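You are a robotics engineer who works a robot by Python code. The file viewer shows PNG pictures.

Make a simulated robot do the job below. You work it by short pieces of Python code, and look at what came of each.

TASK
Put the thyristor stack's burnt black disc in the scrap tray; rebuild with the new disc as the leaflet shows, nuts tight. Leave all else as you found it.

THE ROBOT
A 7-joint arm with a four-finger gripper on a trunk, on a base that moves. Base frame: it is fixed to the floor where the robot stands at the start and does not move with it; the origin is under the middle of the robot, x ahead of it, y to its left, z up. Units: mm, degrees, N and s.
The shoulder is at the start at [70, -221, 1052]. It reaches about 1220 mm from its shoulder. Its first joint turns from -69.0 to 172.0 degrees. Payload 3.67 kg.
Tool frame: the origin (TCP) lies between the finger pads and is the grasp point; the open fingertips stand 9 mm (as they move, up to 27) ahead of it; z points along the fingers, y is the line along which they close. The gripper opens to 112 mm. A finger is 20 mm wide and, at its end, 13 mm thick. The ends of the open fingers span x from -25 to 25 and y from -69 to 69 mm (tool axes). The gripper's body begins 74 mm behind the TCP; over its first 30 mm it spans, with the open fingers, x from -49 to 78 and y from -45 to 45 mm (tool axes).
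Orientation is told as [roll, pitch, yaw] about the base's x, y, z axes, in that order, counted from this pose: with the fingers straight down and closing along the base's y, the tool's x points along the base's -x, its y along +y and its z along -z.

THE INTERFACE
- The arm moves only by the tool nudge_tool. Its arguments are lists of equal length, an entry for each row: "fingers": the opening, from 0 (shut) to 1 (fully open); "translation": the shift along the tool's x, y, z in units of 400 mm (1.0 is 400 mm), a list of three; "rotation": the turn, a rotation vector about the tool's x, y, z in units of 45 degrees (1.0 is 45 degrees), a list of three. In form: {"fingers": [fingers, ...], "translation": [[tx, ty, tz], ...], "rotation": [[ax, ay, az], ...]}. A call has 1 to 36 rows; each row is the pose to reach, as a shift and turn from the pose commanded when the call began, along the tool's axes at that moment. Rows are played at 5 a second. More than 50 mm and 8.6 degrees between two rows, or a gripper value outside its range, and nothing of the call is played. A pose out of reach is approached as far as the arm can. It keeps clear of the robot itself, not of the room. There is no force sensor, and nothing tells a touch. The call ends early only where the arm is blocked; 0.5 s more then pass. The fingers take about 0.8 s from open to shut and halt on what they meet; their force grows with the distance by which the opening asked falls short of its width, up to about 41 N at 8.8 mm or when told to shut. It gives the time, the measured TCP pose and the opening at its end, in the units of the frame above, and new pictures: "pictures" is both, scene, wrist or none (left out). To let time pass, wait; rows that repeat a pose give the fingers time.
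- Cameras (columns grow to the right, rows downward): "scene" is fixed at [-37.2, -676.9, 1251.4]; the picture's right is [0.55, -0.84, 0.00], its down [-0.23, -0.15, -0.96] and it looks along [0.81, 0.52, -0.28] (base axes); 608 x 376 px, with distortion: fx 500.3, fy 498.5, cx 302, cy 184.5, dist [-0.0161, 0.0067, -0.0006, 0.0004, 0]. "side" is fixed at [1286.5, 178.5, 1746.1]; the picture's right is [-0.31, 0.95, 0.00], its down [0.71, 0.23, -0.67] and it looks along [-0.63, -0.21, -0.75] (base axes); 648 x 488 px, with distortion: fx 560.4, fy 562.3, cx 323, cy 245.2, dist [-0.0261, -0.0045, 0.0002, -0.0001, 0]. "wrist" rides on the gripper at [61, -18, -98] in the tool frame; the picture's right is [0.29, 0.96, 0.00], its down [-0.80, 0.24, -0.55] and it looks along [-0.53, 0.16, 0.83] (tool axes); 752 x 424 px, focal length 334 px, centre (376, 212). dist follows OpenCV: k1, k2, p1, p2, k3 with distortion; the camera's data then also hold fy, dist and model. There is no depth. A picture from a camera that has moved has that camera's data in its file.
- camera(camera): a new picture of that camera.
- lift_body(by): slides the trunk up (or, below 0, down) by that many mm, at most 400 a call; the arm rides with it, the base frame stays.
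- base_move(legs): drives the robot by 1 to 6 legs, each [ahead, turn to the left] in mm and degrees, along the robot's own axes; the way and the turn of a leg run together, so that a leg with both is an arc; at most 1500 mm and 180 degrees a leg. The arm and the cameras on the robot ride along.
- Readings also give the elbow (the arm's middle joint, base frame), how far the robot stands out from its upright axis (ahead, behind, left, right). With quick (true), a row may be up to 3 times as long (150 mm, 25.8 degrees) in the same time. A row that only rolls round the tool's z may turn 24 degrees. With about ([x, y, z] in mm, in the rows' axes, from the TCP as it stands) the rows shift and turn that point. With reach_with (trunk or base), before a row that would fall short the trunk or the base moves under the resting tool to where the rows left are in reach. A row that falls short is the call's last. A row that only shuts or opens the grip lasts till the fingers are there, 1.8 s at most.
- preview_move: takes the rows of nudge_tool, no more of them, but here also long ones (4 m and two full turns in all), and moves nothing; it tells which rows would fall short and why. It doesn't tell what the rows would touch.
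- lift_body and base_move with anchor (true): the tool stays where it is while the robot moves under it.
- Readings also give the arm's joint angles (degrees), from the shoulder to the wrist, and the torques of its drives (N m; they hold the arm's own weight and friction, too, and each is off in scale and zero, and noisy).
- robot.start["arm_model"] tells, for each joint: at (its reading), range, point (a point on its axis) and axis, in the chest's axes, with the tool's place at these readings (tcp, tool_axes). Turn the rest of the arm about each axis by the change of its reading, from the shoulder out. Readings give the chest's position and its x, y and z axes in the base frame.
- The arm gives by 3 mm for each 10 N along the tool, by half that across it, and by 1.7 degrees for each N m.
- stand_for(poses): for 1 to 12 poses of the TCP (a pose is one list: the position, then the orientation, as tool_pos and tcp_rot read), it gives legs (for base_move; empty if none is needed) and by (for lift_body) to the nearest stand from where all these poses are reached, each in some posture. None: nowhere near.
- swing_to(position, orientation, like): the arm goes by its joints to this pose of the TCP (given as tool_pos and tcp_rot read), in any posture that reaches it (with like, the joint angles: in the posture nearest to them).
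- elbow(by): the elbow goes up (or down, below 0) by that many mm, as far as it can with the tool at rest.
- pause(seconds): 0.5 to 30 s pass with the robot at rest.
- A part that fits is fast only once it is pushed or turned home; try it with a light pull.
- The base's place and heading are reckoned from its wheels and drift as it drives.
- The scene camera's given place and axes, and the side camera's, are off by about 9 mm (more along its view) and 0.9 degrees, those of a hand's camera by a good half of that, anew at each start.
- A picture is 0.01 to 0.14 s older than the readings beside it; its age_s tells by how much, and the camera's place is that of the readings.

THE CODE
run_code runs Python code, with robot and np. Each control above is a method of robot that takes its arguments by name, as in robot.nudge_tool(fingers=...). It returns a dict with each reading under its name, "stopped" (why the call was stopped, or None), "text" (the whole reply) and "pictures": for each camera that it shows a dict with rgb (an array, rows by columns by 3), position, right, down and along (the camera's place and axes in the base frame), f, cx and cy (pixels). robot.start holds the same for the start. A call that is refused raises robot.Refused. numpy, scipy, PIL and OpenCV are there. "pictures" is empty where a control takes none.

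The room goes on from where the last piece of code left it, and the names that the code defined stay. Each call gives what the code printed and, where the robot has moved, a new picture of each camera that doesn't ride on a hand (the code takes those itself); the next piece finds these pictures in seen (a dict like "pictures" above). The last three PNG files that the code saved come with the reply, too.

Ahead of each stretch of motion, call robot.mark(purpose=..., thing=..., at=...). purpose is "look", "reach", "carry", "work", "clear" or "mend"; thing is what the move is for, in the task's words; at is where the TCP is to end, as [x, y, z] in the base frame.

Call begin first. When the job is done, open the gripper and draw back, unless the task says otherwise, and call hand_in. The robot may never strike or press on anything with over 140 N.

Request:
begin()

```text
The code runs in /workdir/runs/start0.
clock: 0.0
tool_pos: [377.0, 328.6, 1185.5]
tcp_rot: [0.0, 0.0, -0.1]
finger_gap: 112.0
joint angles: [123.8, -5.7, 104.0, 96.0, 124.6, 95.0, -72.5]
joint torques: [34.16, 7.33, 24.35, -15.51, -0.55, -0.24, -0.2]
elbow: [491.5, -135.4, 1346.6]
trunk travel left (down, up): [-500.0, 340.0]
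robot x, y, heading: [-0.5, 1.6, -0.0]
stands out: [585.0, 280.0, 407.0, 300.0]
chest position: [0.2, -1.2, 1052.8]
chest axes: [[1.0, 0.0, -0.0002], [0.0, 1.0, 0.0], [0.0002, 0.0, 1.0]]
at 0 s; pictures: scene, side
```

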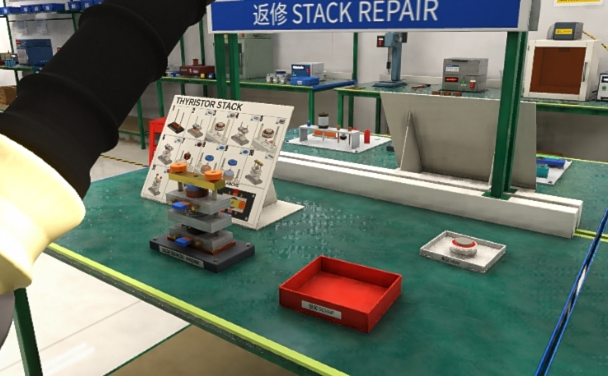

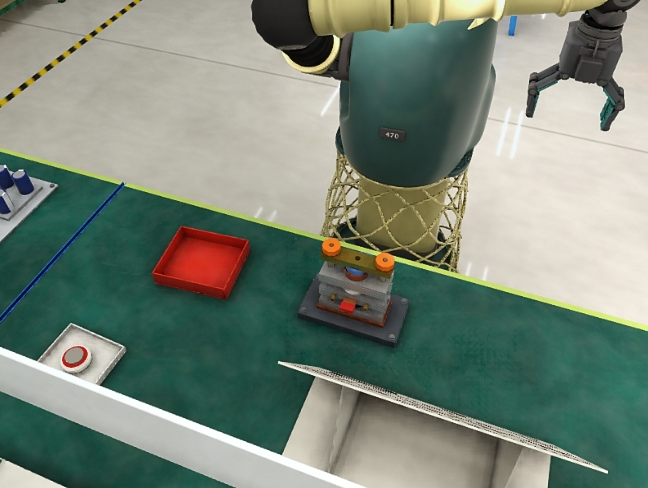

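```python
from PIL import Image
import cv2
s=robot.start
print({k:v for k,v in s.items() if k not in('pictures','text')})
for k,p in s['pictures'].items():
    print(k,{a:b for a,b in p.items() if a!='rgb'})
def crop(rgb,box,sc,name):
    im=Image.fromarray(rgb).crop(box); im=im.resize((int(im.width*sc),int(im.height*sc)),Image.BICUBIC); im.save(name)
crop(s['pictures']['scene']['rgb'],(130,85,310,285),6,'a.png')
crop(s['pictures']['side']['rgb'],(280,220,430,360),7,'b.png')
w=robot.camera(camera='wrist')
print(w.keys()); print({a:b for a,b in w['pictures']['wrist'].items() if a!='rgb'})
Image.fromarray(w['pictures']['wrist']['rgb']).save('c.png')
```

```text
{'stopped': None, 'clock': 0.0, 'tool_pos': [377.0, 328.6, 1185.5], 'tcp_rot': [0.0, 0.0, -0.1], 'finger_gap': 112.0, 'joint angles': [123.8, -5.7, 104.0, 96.0, 124.6, 95.0, -72.5], 'joint torques': [34.16, 7.33, 24.35, -15.51, -0.55, -0.24, -0.2], 'elbow': [491.5, -135.4, 1346.6], 'trunk travel left (down, up)': [-500.0, 340.0], 'robot x, y, heading': [-0.5, 1.6, -0.0], 'stands out': [585.0, 280.0, 407.0, 300.0], 'chest position': [0.2, -1.2, 1052.8], 'chest axes': [[1.0, 0.0, -0.0002], [0.0, 1.0, 0.0], [0.0002, 0.0, 1.0]], 'arm_model': {'at': [123.79, -5.67, 103.95, 96.01, 124.57, 95.04, -72.45], 'range': [[-66.0, 170.0], [-23.0, 147.0], [-147.0, 147.0], [2.0, 144.0], [-164.0, 164.0], [-115.0, 115.0], [-172.0, 172.0]], 'point': [[69.8, -136.1, 0.1], [69.8, -221.4, 0.1], [198.8, -206.0, 86.5], [492.0, -134.7, 293.4], [475.3, 18.5, 327.6], [377.6, 328.6, 356.4], [377.6, 328.7, 301.4]], 'axis': [[0.0, -1.0, 0.0], [0.5563, 0.0, -0.831], [0.8269, 0.0989, 0.5536], [-0.5201, -0.2399, 0.8197], [-0.2993, 0.9501, 0.0882], [-0.9538, -0.3004, -0.0009], [0.0007, 0.0005, -1.0]], 'slides': [False, False, False, False, False, False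, False], 'tcp': [377.8, 328.7, 134.9], 'tool_axes': [[-1.0, 0.0012, -0.0007], [0.0012, 1.0, 0.0006], [0.0007, 0.0005, -1.0]]}}
scene {'position': array([ -37.2, -676.9, 1251.4]), 'right': array([ 0.5457, -0.838 ,  0.    ]), 'down': array([-0.2316, -0.1508, -0.961 ]), 'along': array([ 0.8053,  0.5245, -0.2764]), 'f': 500.3, 'cx': 302.0, 'cy': 184.5, 'fy': 498.5, 'dist': array([-0.0161,  0.0067, -0.0006,  0.0004,  0.    ]), 'model': 'radial', 'age_s': 0.053}
wrist {'position': array([ 317. ,  310.1, 1282.1]), 'right': array([-0.286 ,  0.9582,  0.0017]), 'down': array([0.7977, 0.2371, 0.5546]), 'along': array([ 0.531 ,  0.1599, -0.8322]), 'f': 334.0, 'cx': 376.0, 'cy': 212.0, 'age_s': 0.034}
side {'position': array([1286.5,  178.5, 1746.1]), 'right': array([-0.3121,  0.9501,  0.    ]), 'down': array([ 0.7085,  0.2327, -0.6662]), 'along': array([-0.633 , -0.2079, -0.7458]), 'f': 560.4, 'cx': 323.0, 'cy': 245.2, 'fy': 562.3, 'dist': array([-0.0261, -0.0045,  0.0002, -0.0001,  0.    ]), 'model': 'radial', 'age_s': 0.07}
dict_keys(['stopped', 'text', 'taken', 'pictures'])
{'position': array([ 317. ,  310.1, 1282.1]), 'right': array([-0.286 ,  0.9582,  0.0017]), 'down': array([0.7977, 0.2371, 0.5546]), 'along': array([ 0.531 ,  0.1599, -0.8322]), 'f': 334.0, 'cx': 376.0, 'cy': 212.0, 'age_s': 0.034}
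at 0 s; pictures: a.png, b.png, c.png
```

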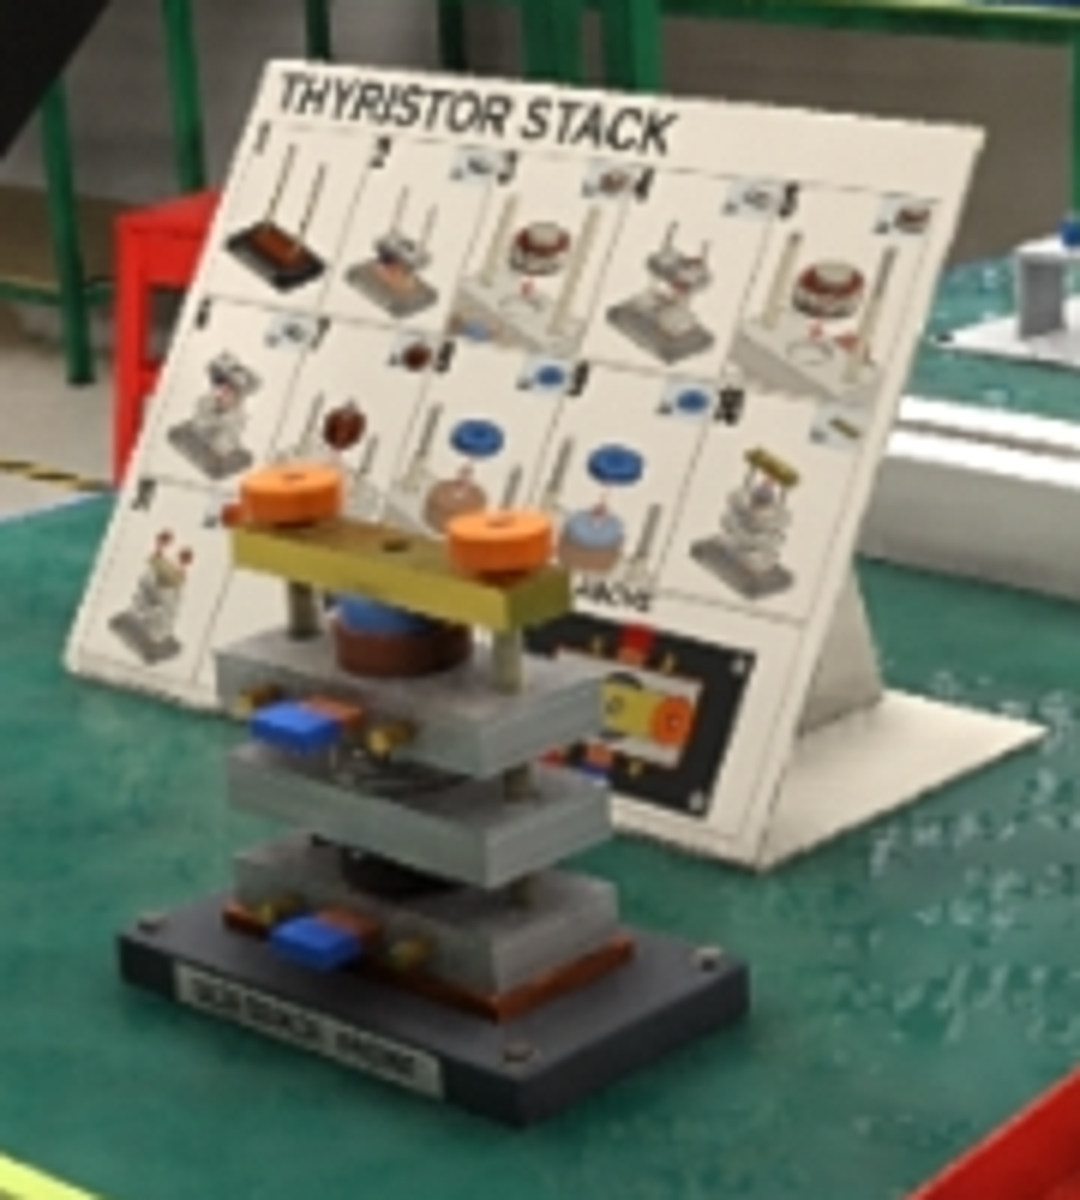

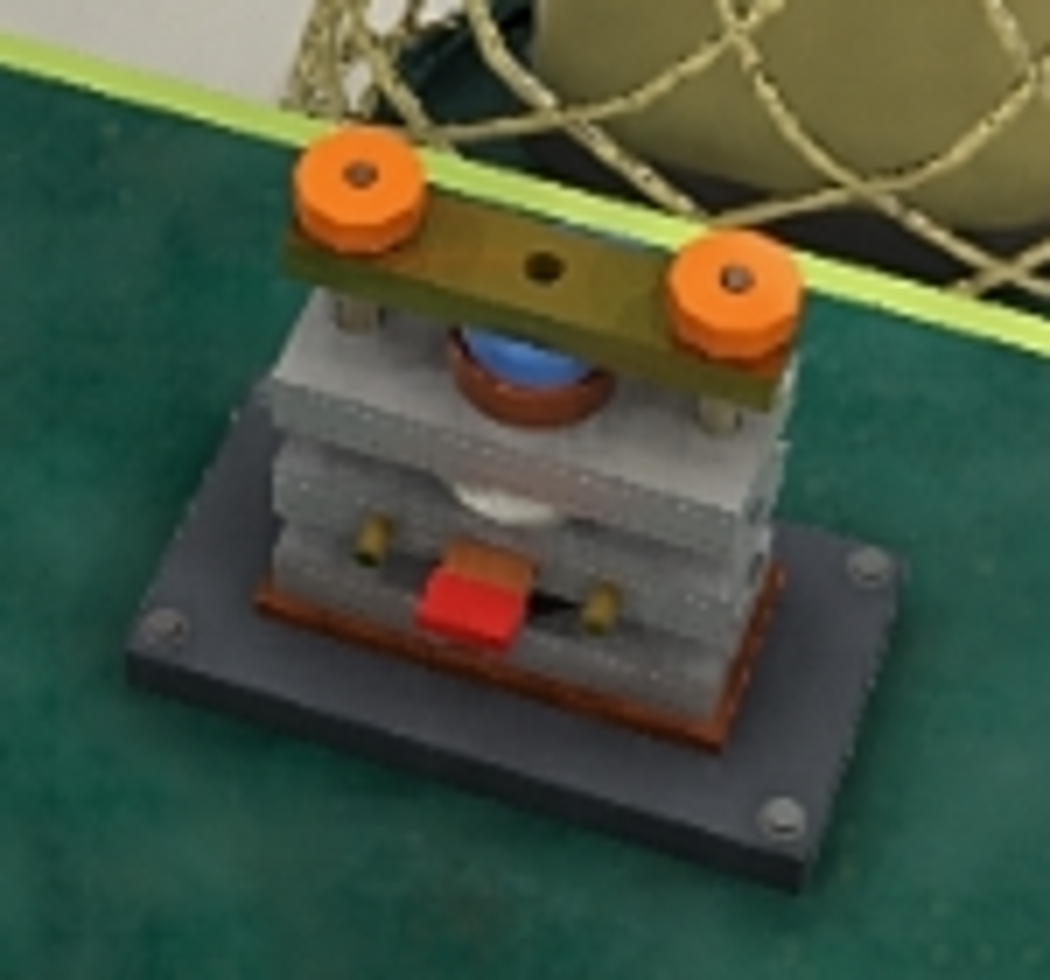

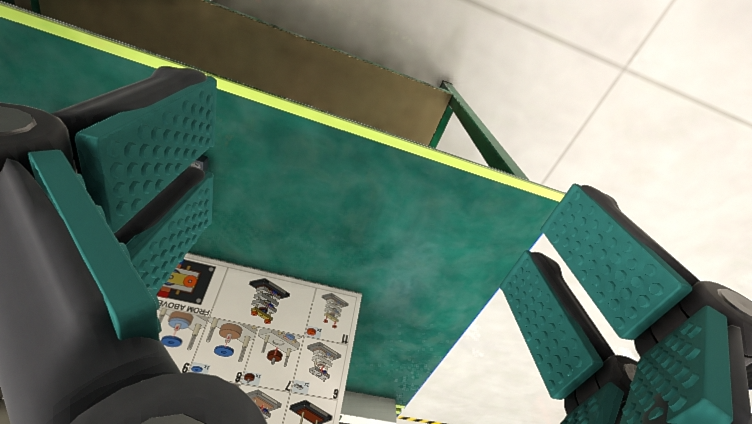

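```python
from scipy.spatial.transform import Rotation as Rot
from scipy.optimize import least_squares
np.set_printoptions(precision=1,suppress=True,linewidth=150)
def ray(p,uv):
    K=np.array([[p['f'],0,p['cx']],[0,p.get('fy',p['f']),p['cy']],[0,0,1.]])
    d=p.get('dist',np.zeros(5))
    x,y=cv2.undistortPoints(np.array([[uv]],float),K,np.array(d,float))[0,0]
    v=x*p['right']+y*p['down']+p['along']
    return np.array(p['position'],float),v/np.linalg.norm(v)
def proj(p,X):
    X=np.atleast_2d(np.array(X,float))-p['position']
    c=np.stack([X@p['right'],X@p['down'],X@p['along']],1)
    K=np.array([[p['f'],0,p['cx']],[0,p.get('fy',p['f']),p['cy']],[0,0,1.]])
    return cv2.projectPoints(c,np.zeros(3),np.zeros(3),K,np.array(p.get('dist',np.zeros(5)),float))[0][:,0]
def tri(*obs):
    A=np.zeros((3,3));b=np.zeros(3);rs=[]
    for p,uv in obs:
        o,v=ray(p,uv);M=np.eye(3)-np.outer(v,v);A+=M;b+=M@o;rs.append((o,M))
    X=np.linalg.solve(A,b)
    return X,[round(float(np.linalg.norm(M@(X-o))),1) for o,M in rs]
def onz(p,uv,z):
    o,v=ray(p,uv);return o+v*(z-o[2])/v[2]
SC=s['pictures']['scene'];SD=s['pictures']['side'];W0=w['pictures']['wrist']
a=lambda x,y:(130+x/6-.5,85+y/6-.5)
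b=lambda x,y:(280+x/7-.5,220+y/7-.5)
print('nutL',tri((SC,a(292,474)),(SD,b(735,277))))
print('nutR',tri((SC,a(503,520)),(SD,b(360,174))))
print('hole',tri((SC,a(396,545)),(SD,b(545,267))))
print('screw',tri((SC,a(707,957)),(SD,b(165,625))))
print('screw',tri((SC,a(150,920)),(SD,b(868,565))))
print('disc',tri((SC,(464,241)),(SD,(75,356))))
print('tray',tri((SC,(322,256)),(SD,(250,239))),tri((SC,(403,277)),(SD,(228,289))),tri((SC,(369,314)),(SD,(182,226))),tri((SC,(279,287)),(SD,(250,239))))
crop(SC['rgb'],(400,215,520,285),8,'a.png')
crop(SD['rgb'],(30,310,140,400),8,'b.png')
im=Image.fromarray(W0['rgb']).crop((140,240,380,424)).rotate(180).resize((1200,920),Image.BICUBIC);im.save('c.png')
```

```text
nutL (array([ 660.3,   83. , 1009.7]), [1.6, 1.6])
nutR (array([ 656.4,  -16.2, 1008.4]), [2.7, 2.7])
hole (array([657.8,  33.8, 992.3]), [2.3, 2.3])
screw (array([698.1, -59.4, 850.2]), [3.9, 3.9])
screw (array([616.5, 123.7, 850.9]), [1.9, 1.9])
disc (array([ 929.9, -427.9,  854.9]), [11.5, 11.5])
tray (array([ 619.2, -240.7,  898.7]), [41.5, 41.5]) (array([ 712.2, -305.9,  831.5]), [85.3, 85.3]) (array([ 575.2, -390.1,  854. ]), [7.1, 7.1]) (array([ 568.4, -229. ,  857.5]), [6.6, 6.6])
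at 0 s; pictures: a.png, b.png, c.png
```

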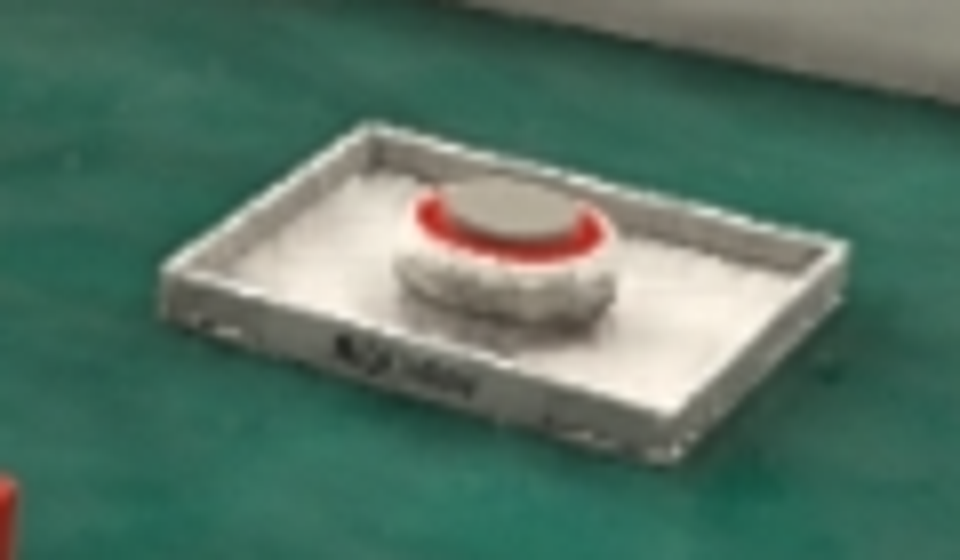

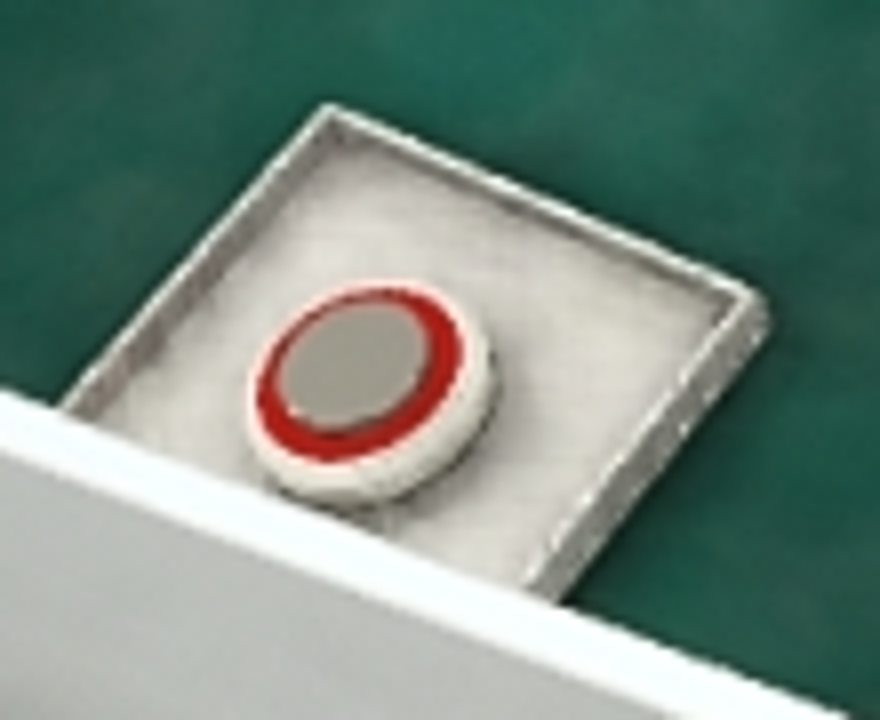

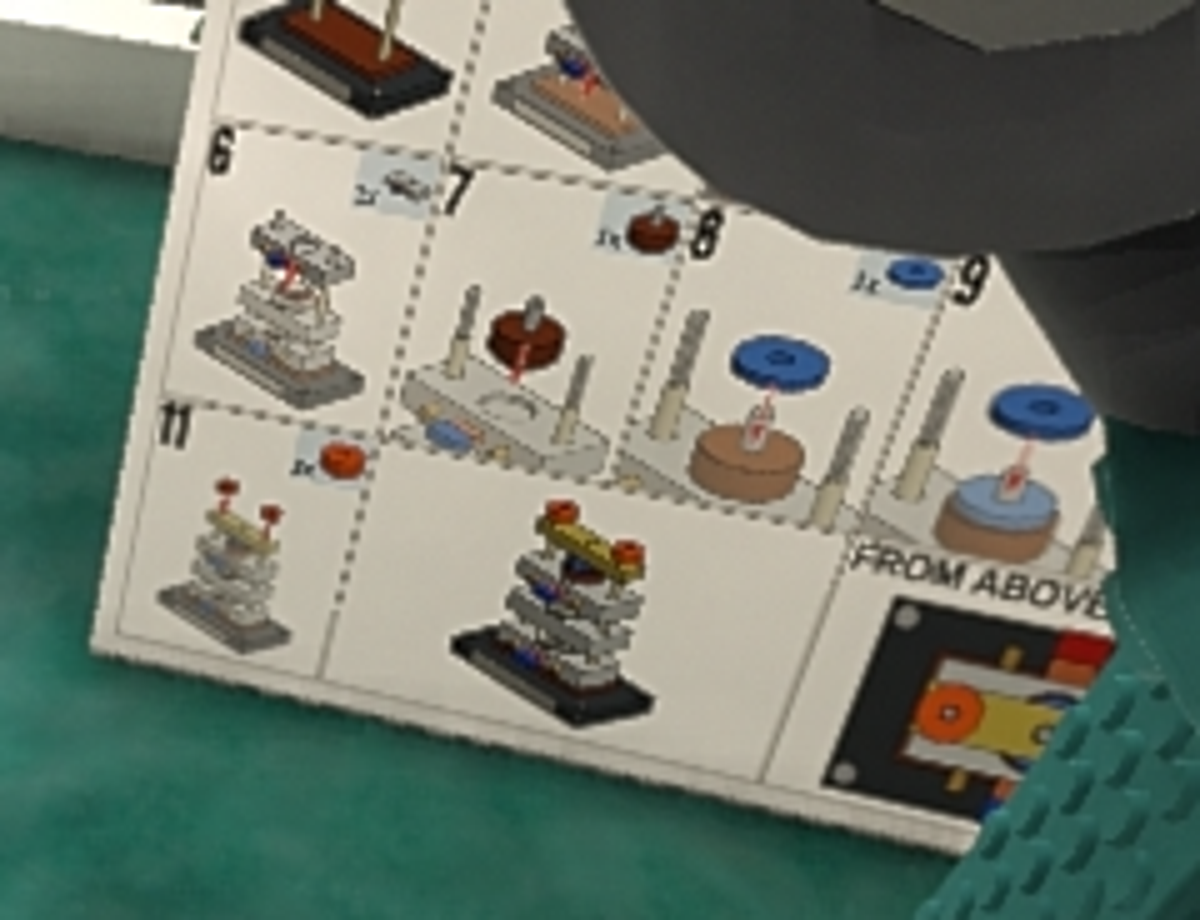

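```python
def avg(cam,n=6):
    ps=[robot.camera(camera=cam)['pictures'][cam] for _ in range(n)]
    p=dict(ps[-1]);p['rgb']=np.mean([q['rgb'].astype(float) for q in ps],0).round().astype(np.uint8);return p
SC=avg('scene',8);SD=avg('side',8)
def crop(p,box,sc,name,gam=1.0,pts=None,grid=True):
    rgb=p['rgb'] if isinstance(p,dict) else p
    rgb=(255*(rgb/255.)**gam).astype(np.uint8)
    im=Image.fromarray(rgb).crop(box); im=np.array(im.resize((int(im.width*sc),int(im.height*sc)),Image.LANCZOS))
    if grid:
        st=10 if sc>=6 else 20 if sc>=3 else 50
        for u in range(-(-box[0]//st)*st,box[2],st):
            x=int((u-box[0]+.5)*sc);cv2.line(im,(x,0),(x,8),(255,255,0),1);cv2.putText(im,str(u),(x-12,20),0,.4,(255,255,0),1)
        for v in range(-(-box[1]//st)*st,box[3],st):
            y=int((v-box[1]+.5)*sc);cv2.line(im,(0,y),(8,y),(255,255,0),1);cv2.putText(im,str(v),(10,y+4),0,.4,(255,255,0),1)
    if pts is not None:
        for u,v in pts:
            cv2.circle(im,(int((u-box[0]+.5)*sc),int((v-box[1]+.5)*sc)),2,(255,0,255),-1)
    Image.fromarray(im).save(name)
crop(SC,(140,155,270,280),9,'a.png',.75)
crop(SD,(290,230,420,355),9,'b.png',.75)
crop(SC,(160,92,300,190),9,'c.png')
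print('far right top',tri((SC,a(603,668)),(SD,b(272,378))))
for z in (960,):
  print([onz(SC,a(*q),z) for q in [(215,645),(480,727),(603,668)]],[onz(SD,b(*q),z) for q in [(272,378),(745,512),(797,365)]])
```

```text
far right top (array([683.9, -31.3, 953.3]), [3.2, 3.2])
[array([616.4,  75.8, 960. ]), array([600.7, -58.6, 960. ]), array([667.6, -50. , 960. ])] [array([686.6, -27.3, 960. ]), array([690.3,  98.6, 960. ]), array([640.3, 100. , 960. ])]
at 0 s; pictures: a.png, b.png, c.png
```

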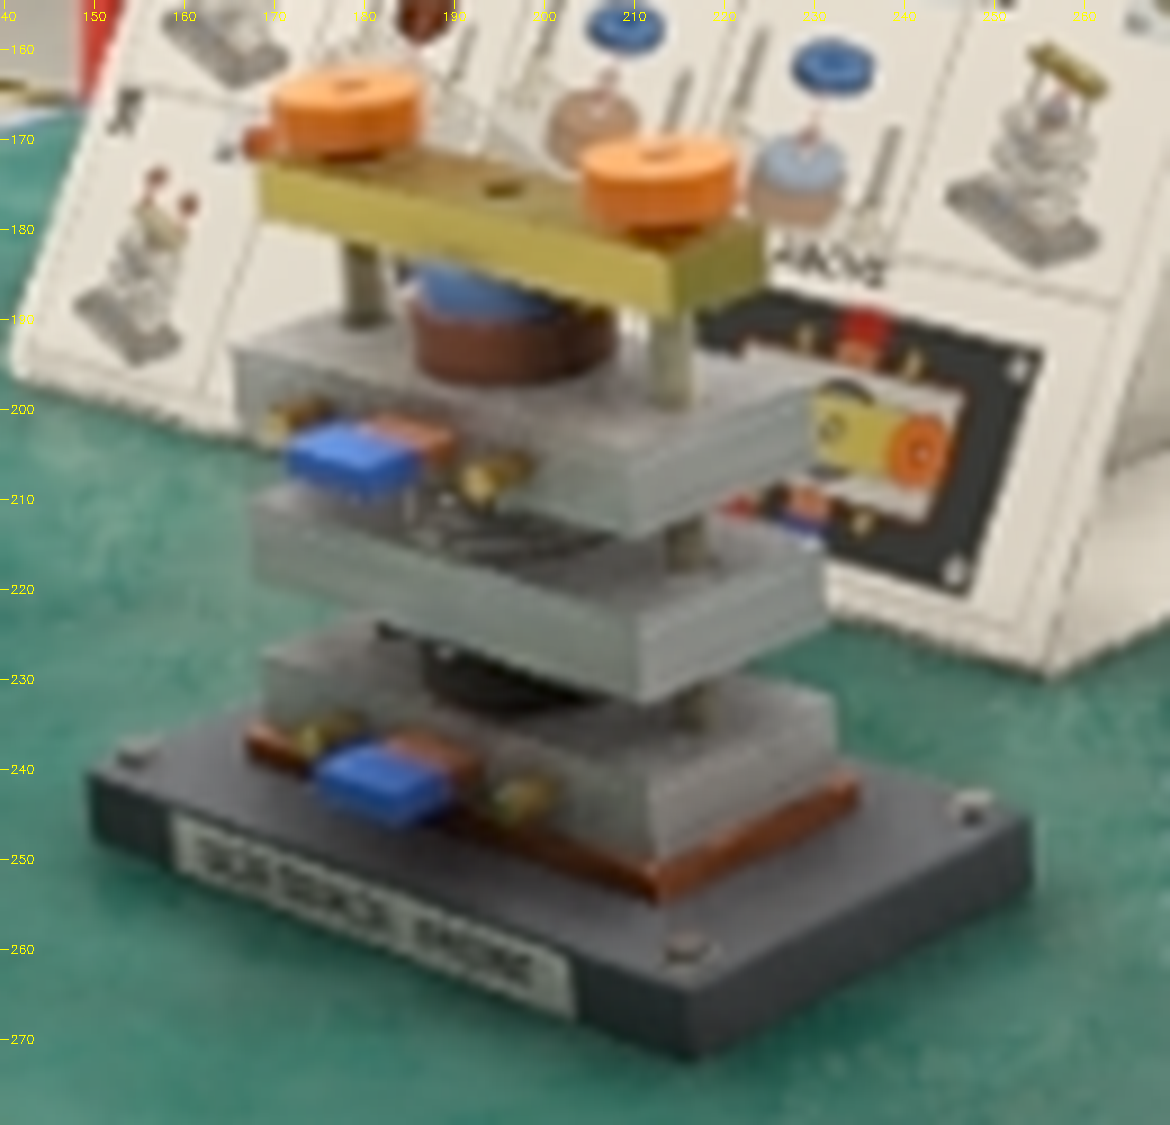

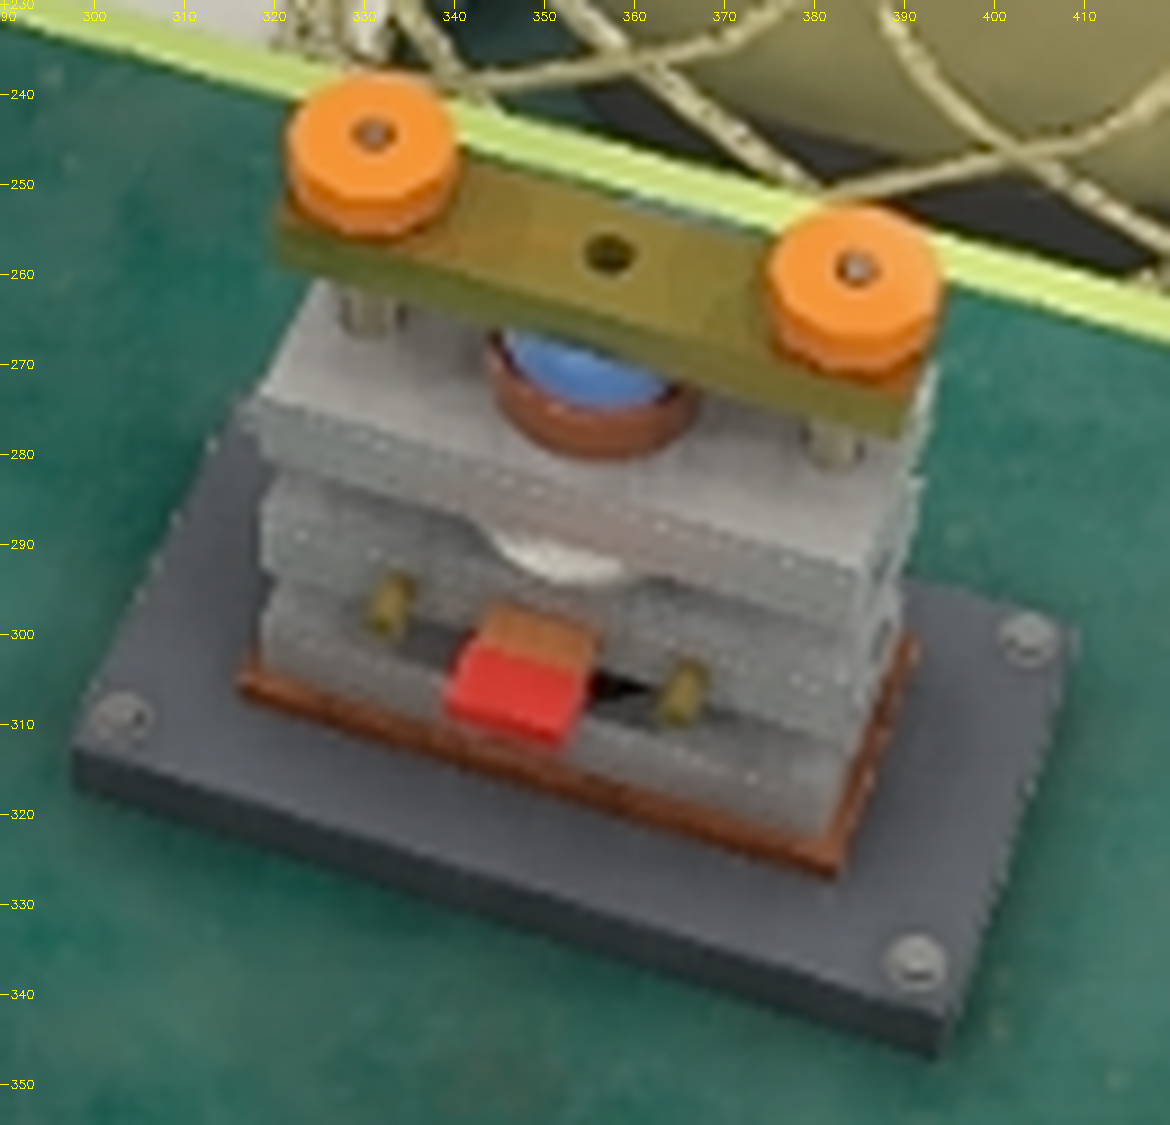

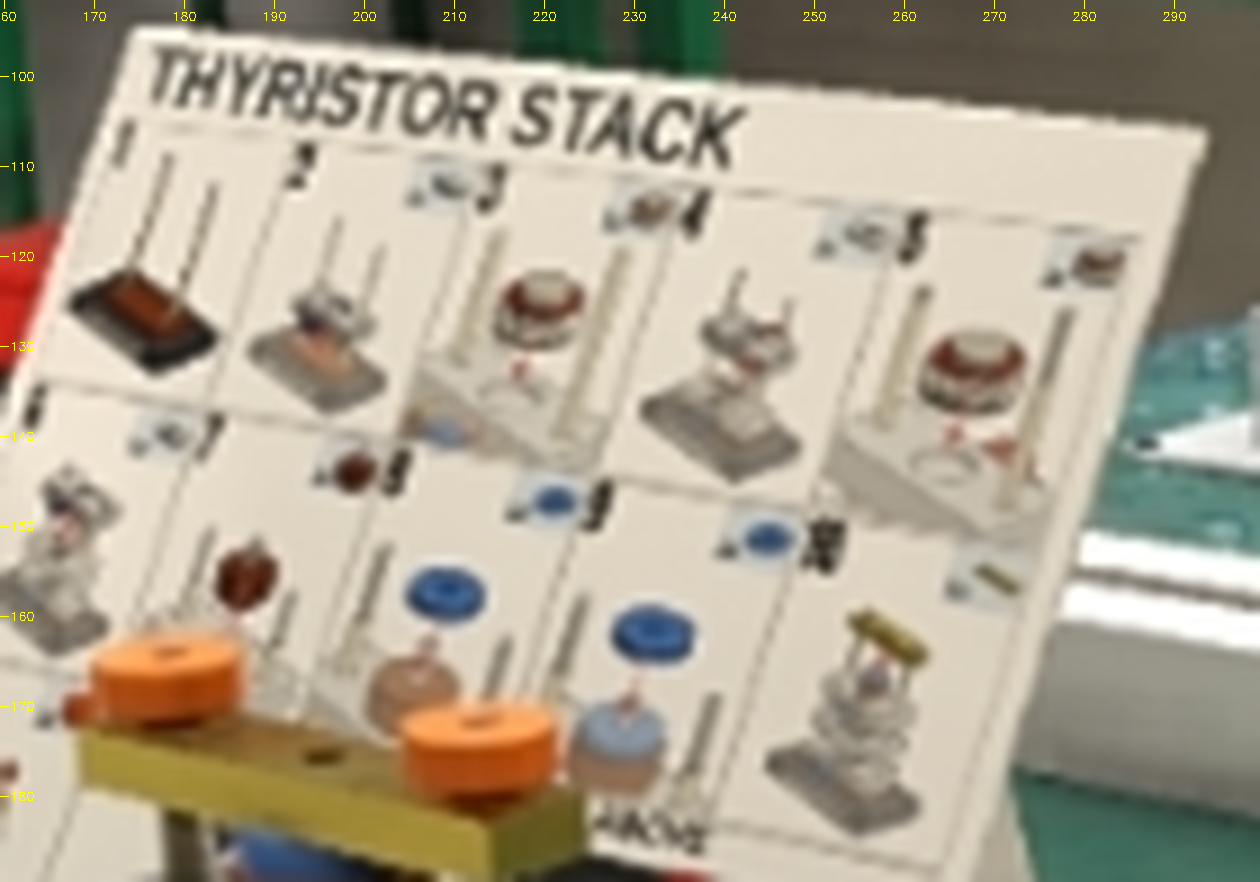

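```python
print('leaf TR',tri((SC,(293.5,106)),(SD,(278,362))))
print('leaf TL',tri((SC,(174.5,94.7)),(SD,(607,471))))
print('base corner',tri((SC,(254,253)),(SD,(297.5,317))))
for q in [(256,229.5),(140.5,196),(304,207)]: print(onz(SC,q,830))
for q in [(182,226),(250,239),(228,289),(152,272)]: print('tray',onz(SD,q,865))
for q in [(100,177),(300,232),(500,285),(640,320)]: print('edge',onz(SD,q,830))
crop(SD,(510,0,648,140),7,'a.png',.6)
crop(W0,(0,0,752,424),2,'b.png',.8)
```

```text
leaf TR (array([ 955. ,    1.4, 1102.2]), [6.6, 6.6])
leaf TL (array([ 969.1,  413.2, 1105.4]), [1.3, 1.3])
base corner (array([706.4, -69. , 829.3]), [4.2, 4.2])
[814.6   5.3 830. ]
[842.4 440.6 830. ]
[1013.1    0.9  830. ]
tray [ 581.4 -376.4  865. ]
tray [ 570.4 -220.4  865. ]
tray [ 706.8 -209.1  865. ]
tray [ 715.8 -373.8  865. ]
edge [ 466.9 -670.7  830. ]
edge [ 487.5 -138.1  830. ]
edge [499.2 305.1 830. ]
edge [501.  579.9 830. ]
at 0 s; pictures: a.png, b.png
```

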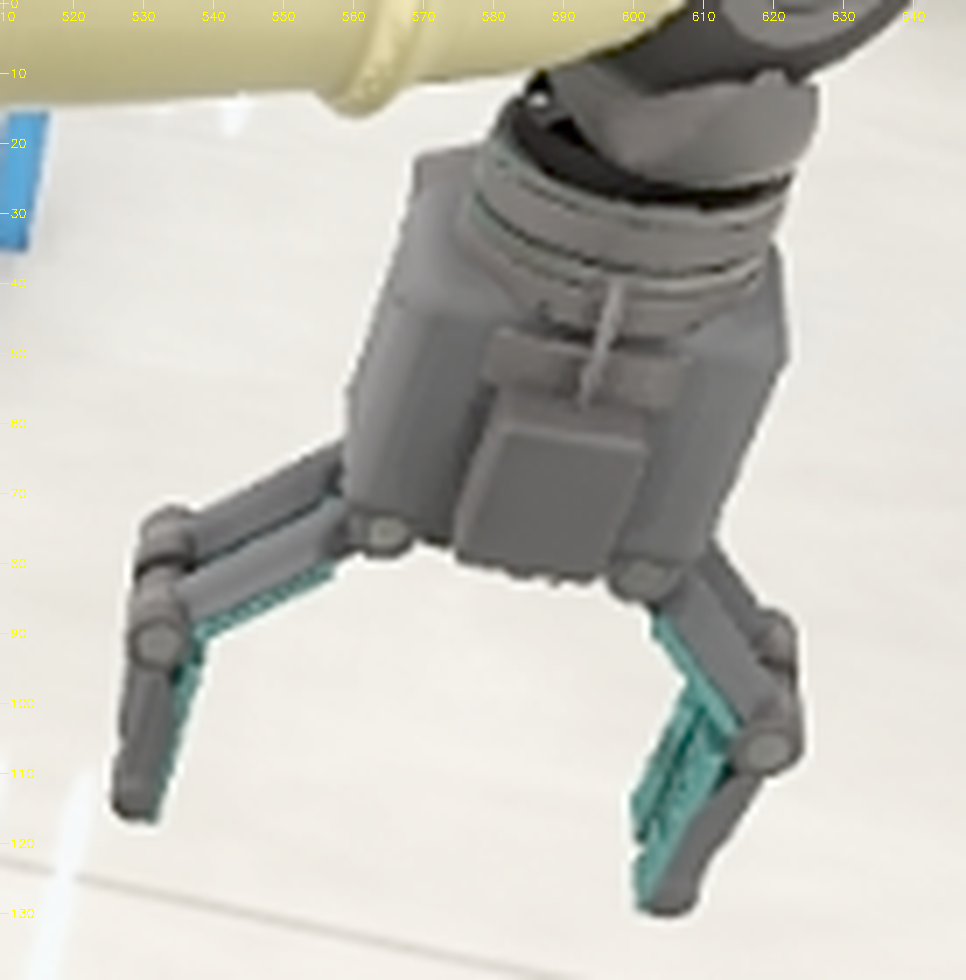

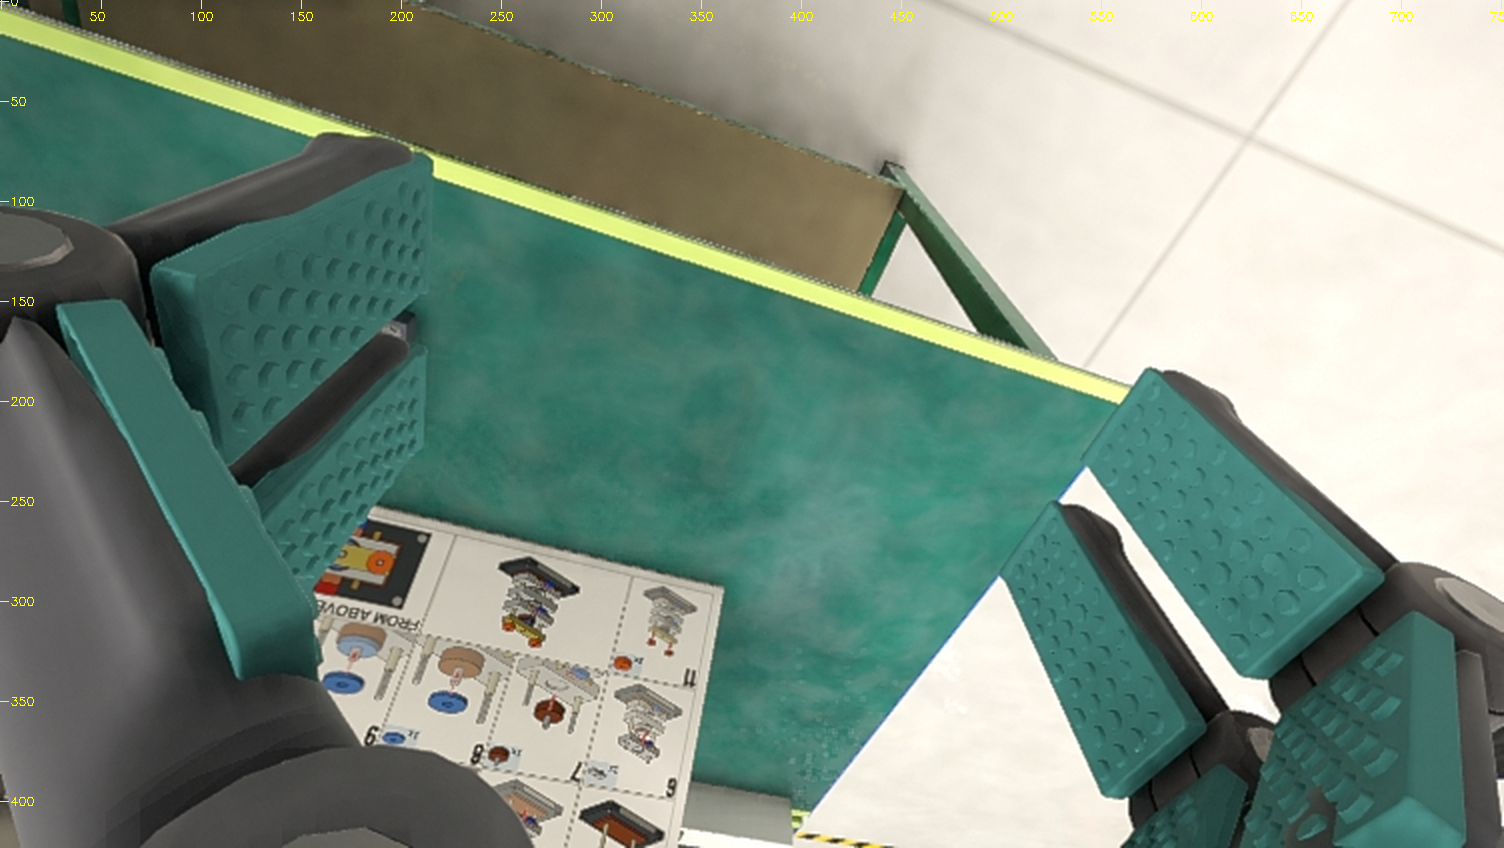

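```python
from scipy.spatial.transform import Slerp
R0=np.diag([-1.,1,-1])
def RM(rpy): return Rot.from_euler('xyz',rpy,degrees=True).as_matrix()@R0
def RPY(R): return Rot.from_matrix(R@R0).as_euler('xyz',degrees=True)
class St: pass
C=St();C.p=np.array(s['tool_pos']);C.R=RM(s['tcp_rot']);C.g=112.;C.r=s
LOG=[]
def torows(poses):
    F=[];T=[];A=[];prev=np.zeros(3)
    for p,R,g in poses:
        T.append((C.R.T@(np.array(p)-C.p)/400).tolist())
        rv=Rot.from_matrix(C.R.T@R).as_rotvec(degrees=True)
        n=np.linalg.norm(rv)
        if n>1e-6:
            alt=rv*(n-360)/n
            if np.linalg.norm(alt-prev)<np.linalg.norm(rv-prev): rv=alt
        prev=rv
        A.append((rv/45).tolist());F.append(float(np.clip(g/112,0,1)))
    return dict(fingers=F,translation=T,rotation=A)
def show(r):
    print('t',r.get('clock'),'pos',r['tool_pos'],'rot',r['tcp_rot'],'gap',r['finger_gap'],'stop',r['stopped'],'| cmd',C.p,RPY(C.R),'\n  q',r['joint angles'],'tau',r['joint torques'],'chest z',r['chest position'][2])
def play(poses,pics=None,quiet=False):
    kw={} if pics is None else dict(pictures=pics)
    r=robot.nudge_tool(**torows(poses),**kw)
    C.p,C.R,C.g=np.array(poses[-1][0],float),poses[-1][1],poses[-1][2];C.r=r;LOG.append((C.p.copy(),RPY(C.R),C.g,{k:v for k,v in r.items() if k!='pictures'}))
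    if not quiet: show(r)
    if r['stopped']: print(r['text'])
    return r
def path(wps,v=40,w=8.0,blend=25,vend=None,ease=True):
    # wps: (pos, [roll,pitch,yaw], gap); yaw is unwrapped by the caller; corners are rounded
    e0=RPY(C.R);y1=wps[0][1][2]
    if hasattr(C,'yaw'): e0[2]+=360*round((C.yaw-e0[2])/360)
    K=[np.r_[C.p,e0,C.g]]+[np.r_[p,e,g] for p,e,g in wps]
    K=np.array(K,float);D=[K[0]]
    for i in range(1,len(K)):
        if i<len(K)-1 and blend>0:
            l0=np.linalg.norm(K[i,:3]-K[i-1,:3]);l1=np.linalg.norm(K[i+1,:3]-K[i,:3])
            b=min(blend,l0/2,l1/2)
            if b>1:
                A=K[i]+(K[i-1]-K[i])*b/l0;B=K[i]+(K[i+1]-K[i])*b/l1
                D+=list(np.linspace(D[-1],A,40)[1:])
                D+=[(1-t)**2*A+2*t*(1-t)*K[i]+t*t*B for t in np.linspace(0,1,20)[1:]]
                continue
        D+=list(np.linspace(D[-1],K[i],40)[1:])
    D=np.array(D);d=np.diff(D,axis=0)
    pure=np.abs(d[:,3:5]).sum()<1e-6 and np.abs(d[:,:3]).sum()<1e-6
    c=np.maximum(np.linalg.norm(d[:,:3],axis=1)/v,np.linalg.norm(d[:,3:6],axis=1)/w)+1e-9
    if ease:
        S=np.r_[0,np.cumsum(c)];m=(S[1:]+S[:-1])/2
        sp=np.minimum(1,np.minimum(np.sqrt(.05+m/1.2),np.sqrt(.02+(S[-1]-m)/1.6)))
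        c=c/sp
    S=np.r_[0,np.cumsum(c)];n=max(1,int(np.ceil(S[-1])))
    out=[]
    for t in np.linspace(0,S[-1],n+1)[1:]:
        x=np.array([np.interp(t,S,D[:,j]) for j in range(7)]);out.append((x[:3],RM(x[3:6]),x[6]))
    return out
def go(wps,pics=None,quiet=False,**k):
    P=path(wps,**k)
    while len(P)>36:
        r=play(P[:30],quiet=True);P=P[30:]
        if r['stopped']: return r
    r=play(P,pics,quiet);C.yaw=wps[-1][1][2];return r
def prev(wps,**k):
    P=path(wps,**k);r=robot.preview_move(**torows(P[:36]));print(len(P),r['text']);return r
prev([([640,190,1140],[0,-22,0],112),([660,83,1080],[0,0,0],112)])
# view from the waypoint
def campose(p,R,Wc=None):
    return dict(position=p+R@CAMP,right=R@CAMR[:,0],down=R@CAMR[:,1],along=R@CAMR[:,2],f=334.,cx=376.,cy=212.)
CAMP=C.R.T@(W0['position']-C.p);CAMR=C.R.T@np.stack([W0['right'],W0['down'],W0['along']],1)
print(CAMP,CAMR*100)
for p,e in [([640,190,1140],[0,-22,0]),([640,170,1120],[0,-25,0]),([620,170,1130],[0,-30,0])]:
    print(proj(campose(np.array(p),RM(e)),[[955,1,1102],[969,413,1105],[815,5,830],[830,420,830],[658,33,1000]]).tolist())
```

```text
13 every row is in reach
[ 60.  -18.6 -96.6] [[ 28.8 -79.7 -53.1]
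 [ 95.8  23.8  16.1]
 [ -0.2 -55.5  83.2]]
[[133.90195214088422, 295.6649853391404], [475.47195115951297, 364.02610822473883], [218.2689703009174, 42.8584395400631], [516.3816485083582, 144.51530034774024], [122.8971746808999, -46.718325574143364]]
[[151.72859528239732, 302.064398414866], [490.02258991255155, 368.70411209502765], [230.92840250031676, 40.96911439070857], [536.788481603554, 145.9414807226679], [140.49942137929784, -32.947469604142896]]
[[171.60033807943256, 273.1574448351178], [481.9045577363929, 338.74750741364903], [237.98193330219524, 23.266311405722035], [537.4421029878631, 128.75289467757918], [156.87901089213003, -26.49172039391226]]
at 0 s; pictures: scene, side
```

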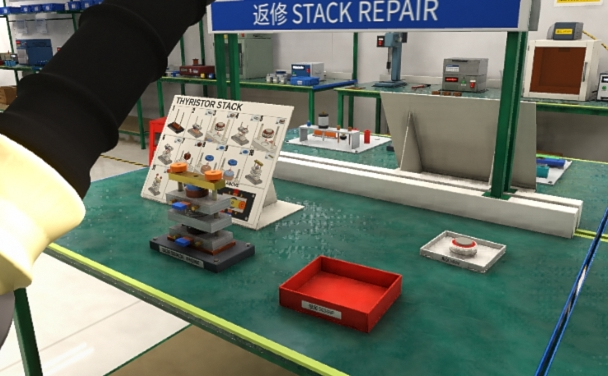

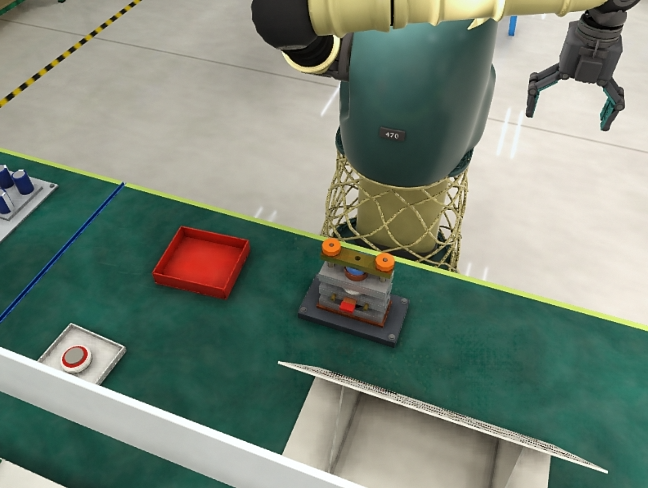

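```python
robot.mark(purpose='reach',thing='left nut (reading the leaflet on the way)',at=[640,110,1125])
r=go([([640,110,1125],[0,-26,0],112)])
W1=avg('wrist',6);W1['tcp']=(np.array(r['tool_pos']),RM(r['tcp_rot']))
Image.fromarray(W1['rgb']).save('a.png')
Image.fromarray(W1['rgb']).crop((170,10,620,424)).rotate(180).resize((1350,1242),Image.LANCZOS).save('b.png')
```

```text
t 2.7 pos [641.6, 110.4, 1126.6] rot [0.2, -25.9, 0.0] gap 112.0 stop None | cmd [ 640.  110. 1125.] [  0. -26.   0.] 
  q [119.1, 20.5, 90.9, 109.3, 93.5, 90.8, -91.2] tau [42.37, -0.56, 25.1, -13.32, -1.35, -0.21, -0.24] chest z 1052.9
at 3 s; pictures: scene, side, a.png, b.png
```

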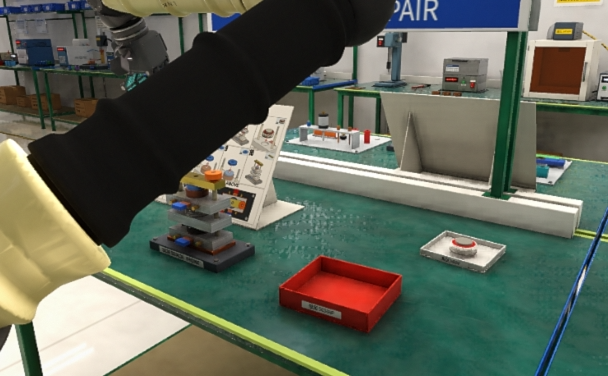

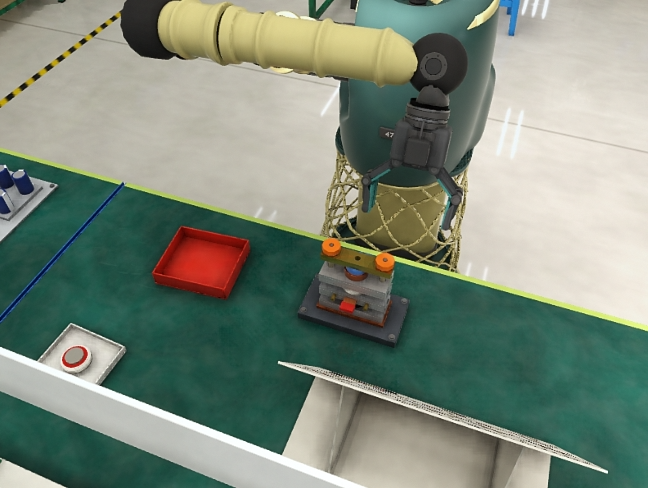

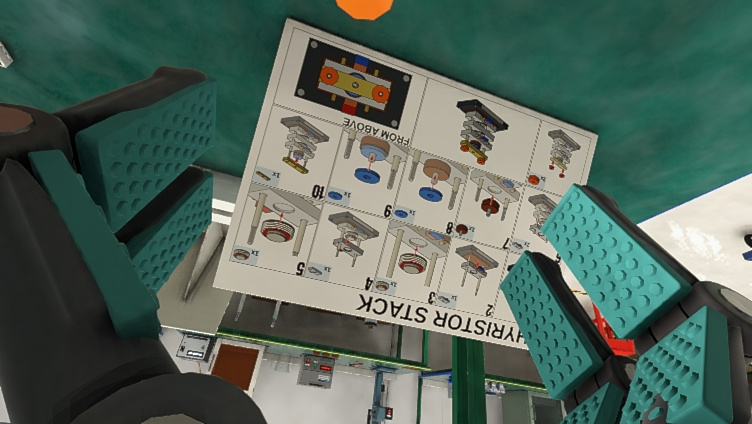

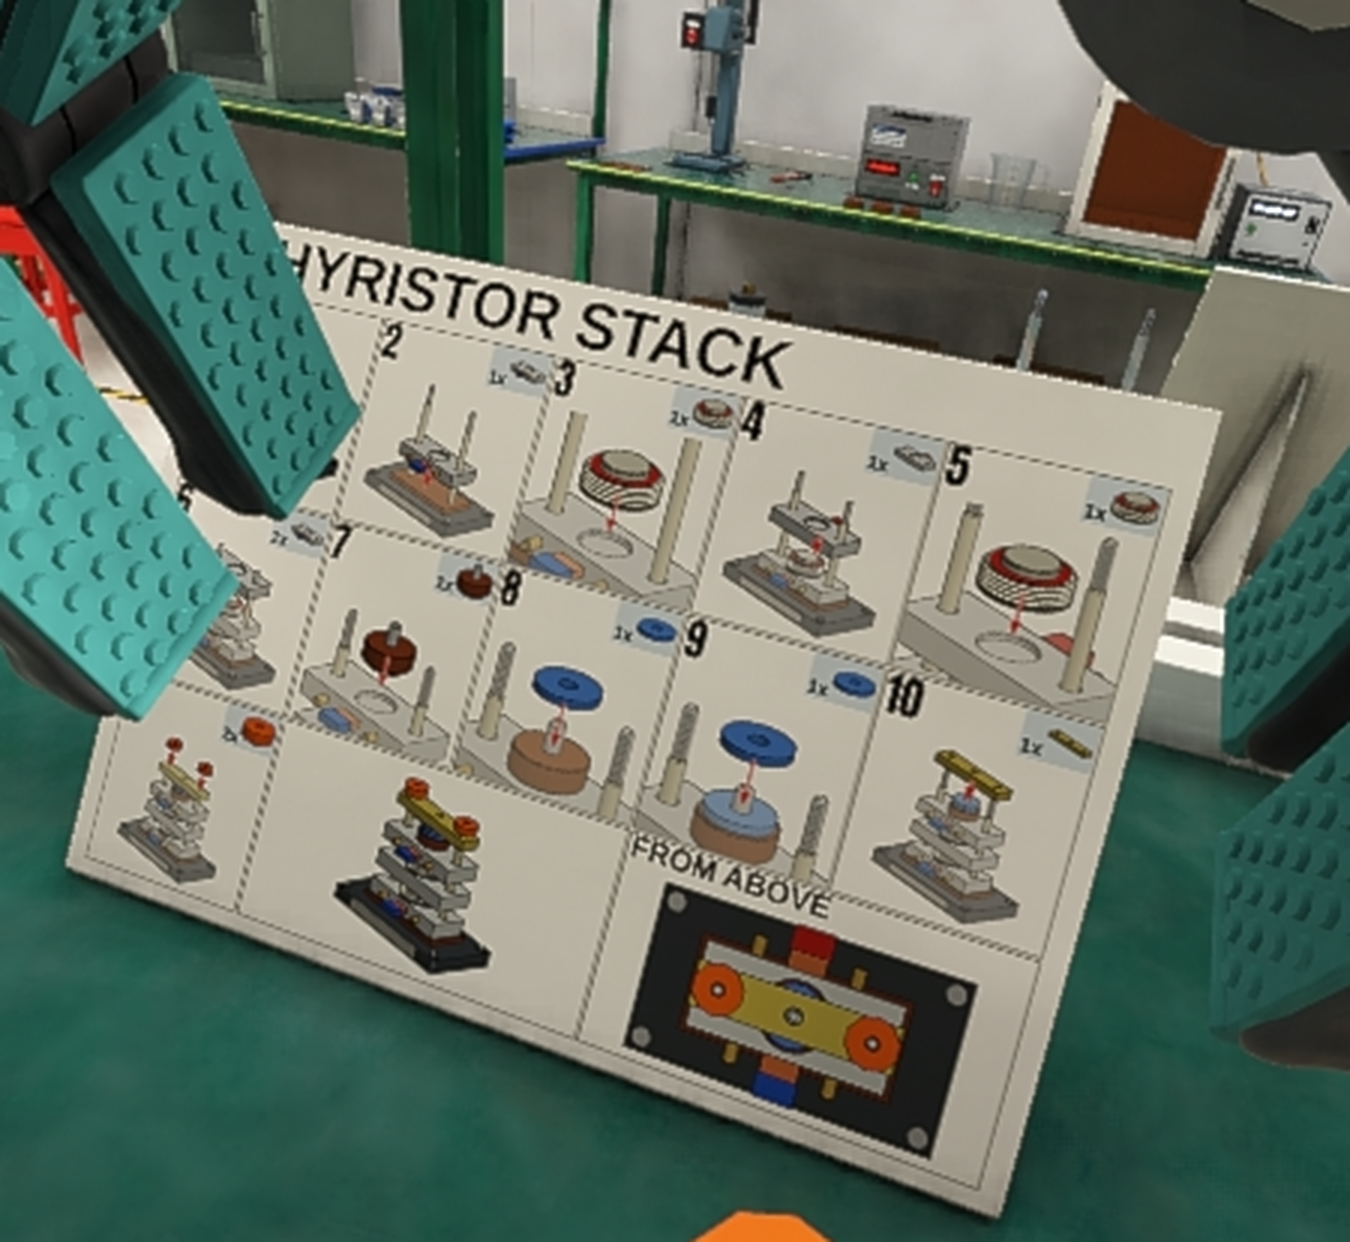

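```python
np.set_printoptions(precision=2)
Rm=W1['tcp'][1];pm=W1['tcp'][0]
CAMP=Rm.T@(W1['position']-pm);CAMR=Rm.T@np.stack([W1['right'],W1['down'],W1['along']],1)
print(CAMP,CAMR*100)
TC=campose(np.zeros(3),np.eye(3))
pads=[[x,y,9] for y in (56,-56) for x in (25,5,-5,-25)]
uv=proj(TC,pads);print(uv)
crop(W1,(480,170,752,360),5,'a.png',.8,pts=uv)
crop(W0,(60,55,250,300),5,'b.png',.7,pts=uv)
SD1=avg('side');crop(SD1,(345,80,490,250),7,'c.png',.6)
```

```text
[ 64.06 -17.16 -97.53] [[ 28.86 -79.74 -53.02]
 [ 95.75  24.01  15.99]
 [ -0.02 -55.37  83.27]]
[[538.05 183.68]
 [510.37 226.4 ]
 [498.14 245.28]
 [476.31 278.97]
 [219.12  91.73]
 [216.8  149.74]
 [215.79 174.87]
 [214.03 218.97]]
at 3 s; pictures: a.png, b.png, c.png
```

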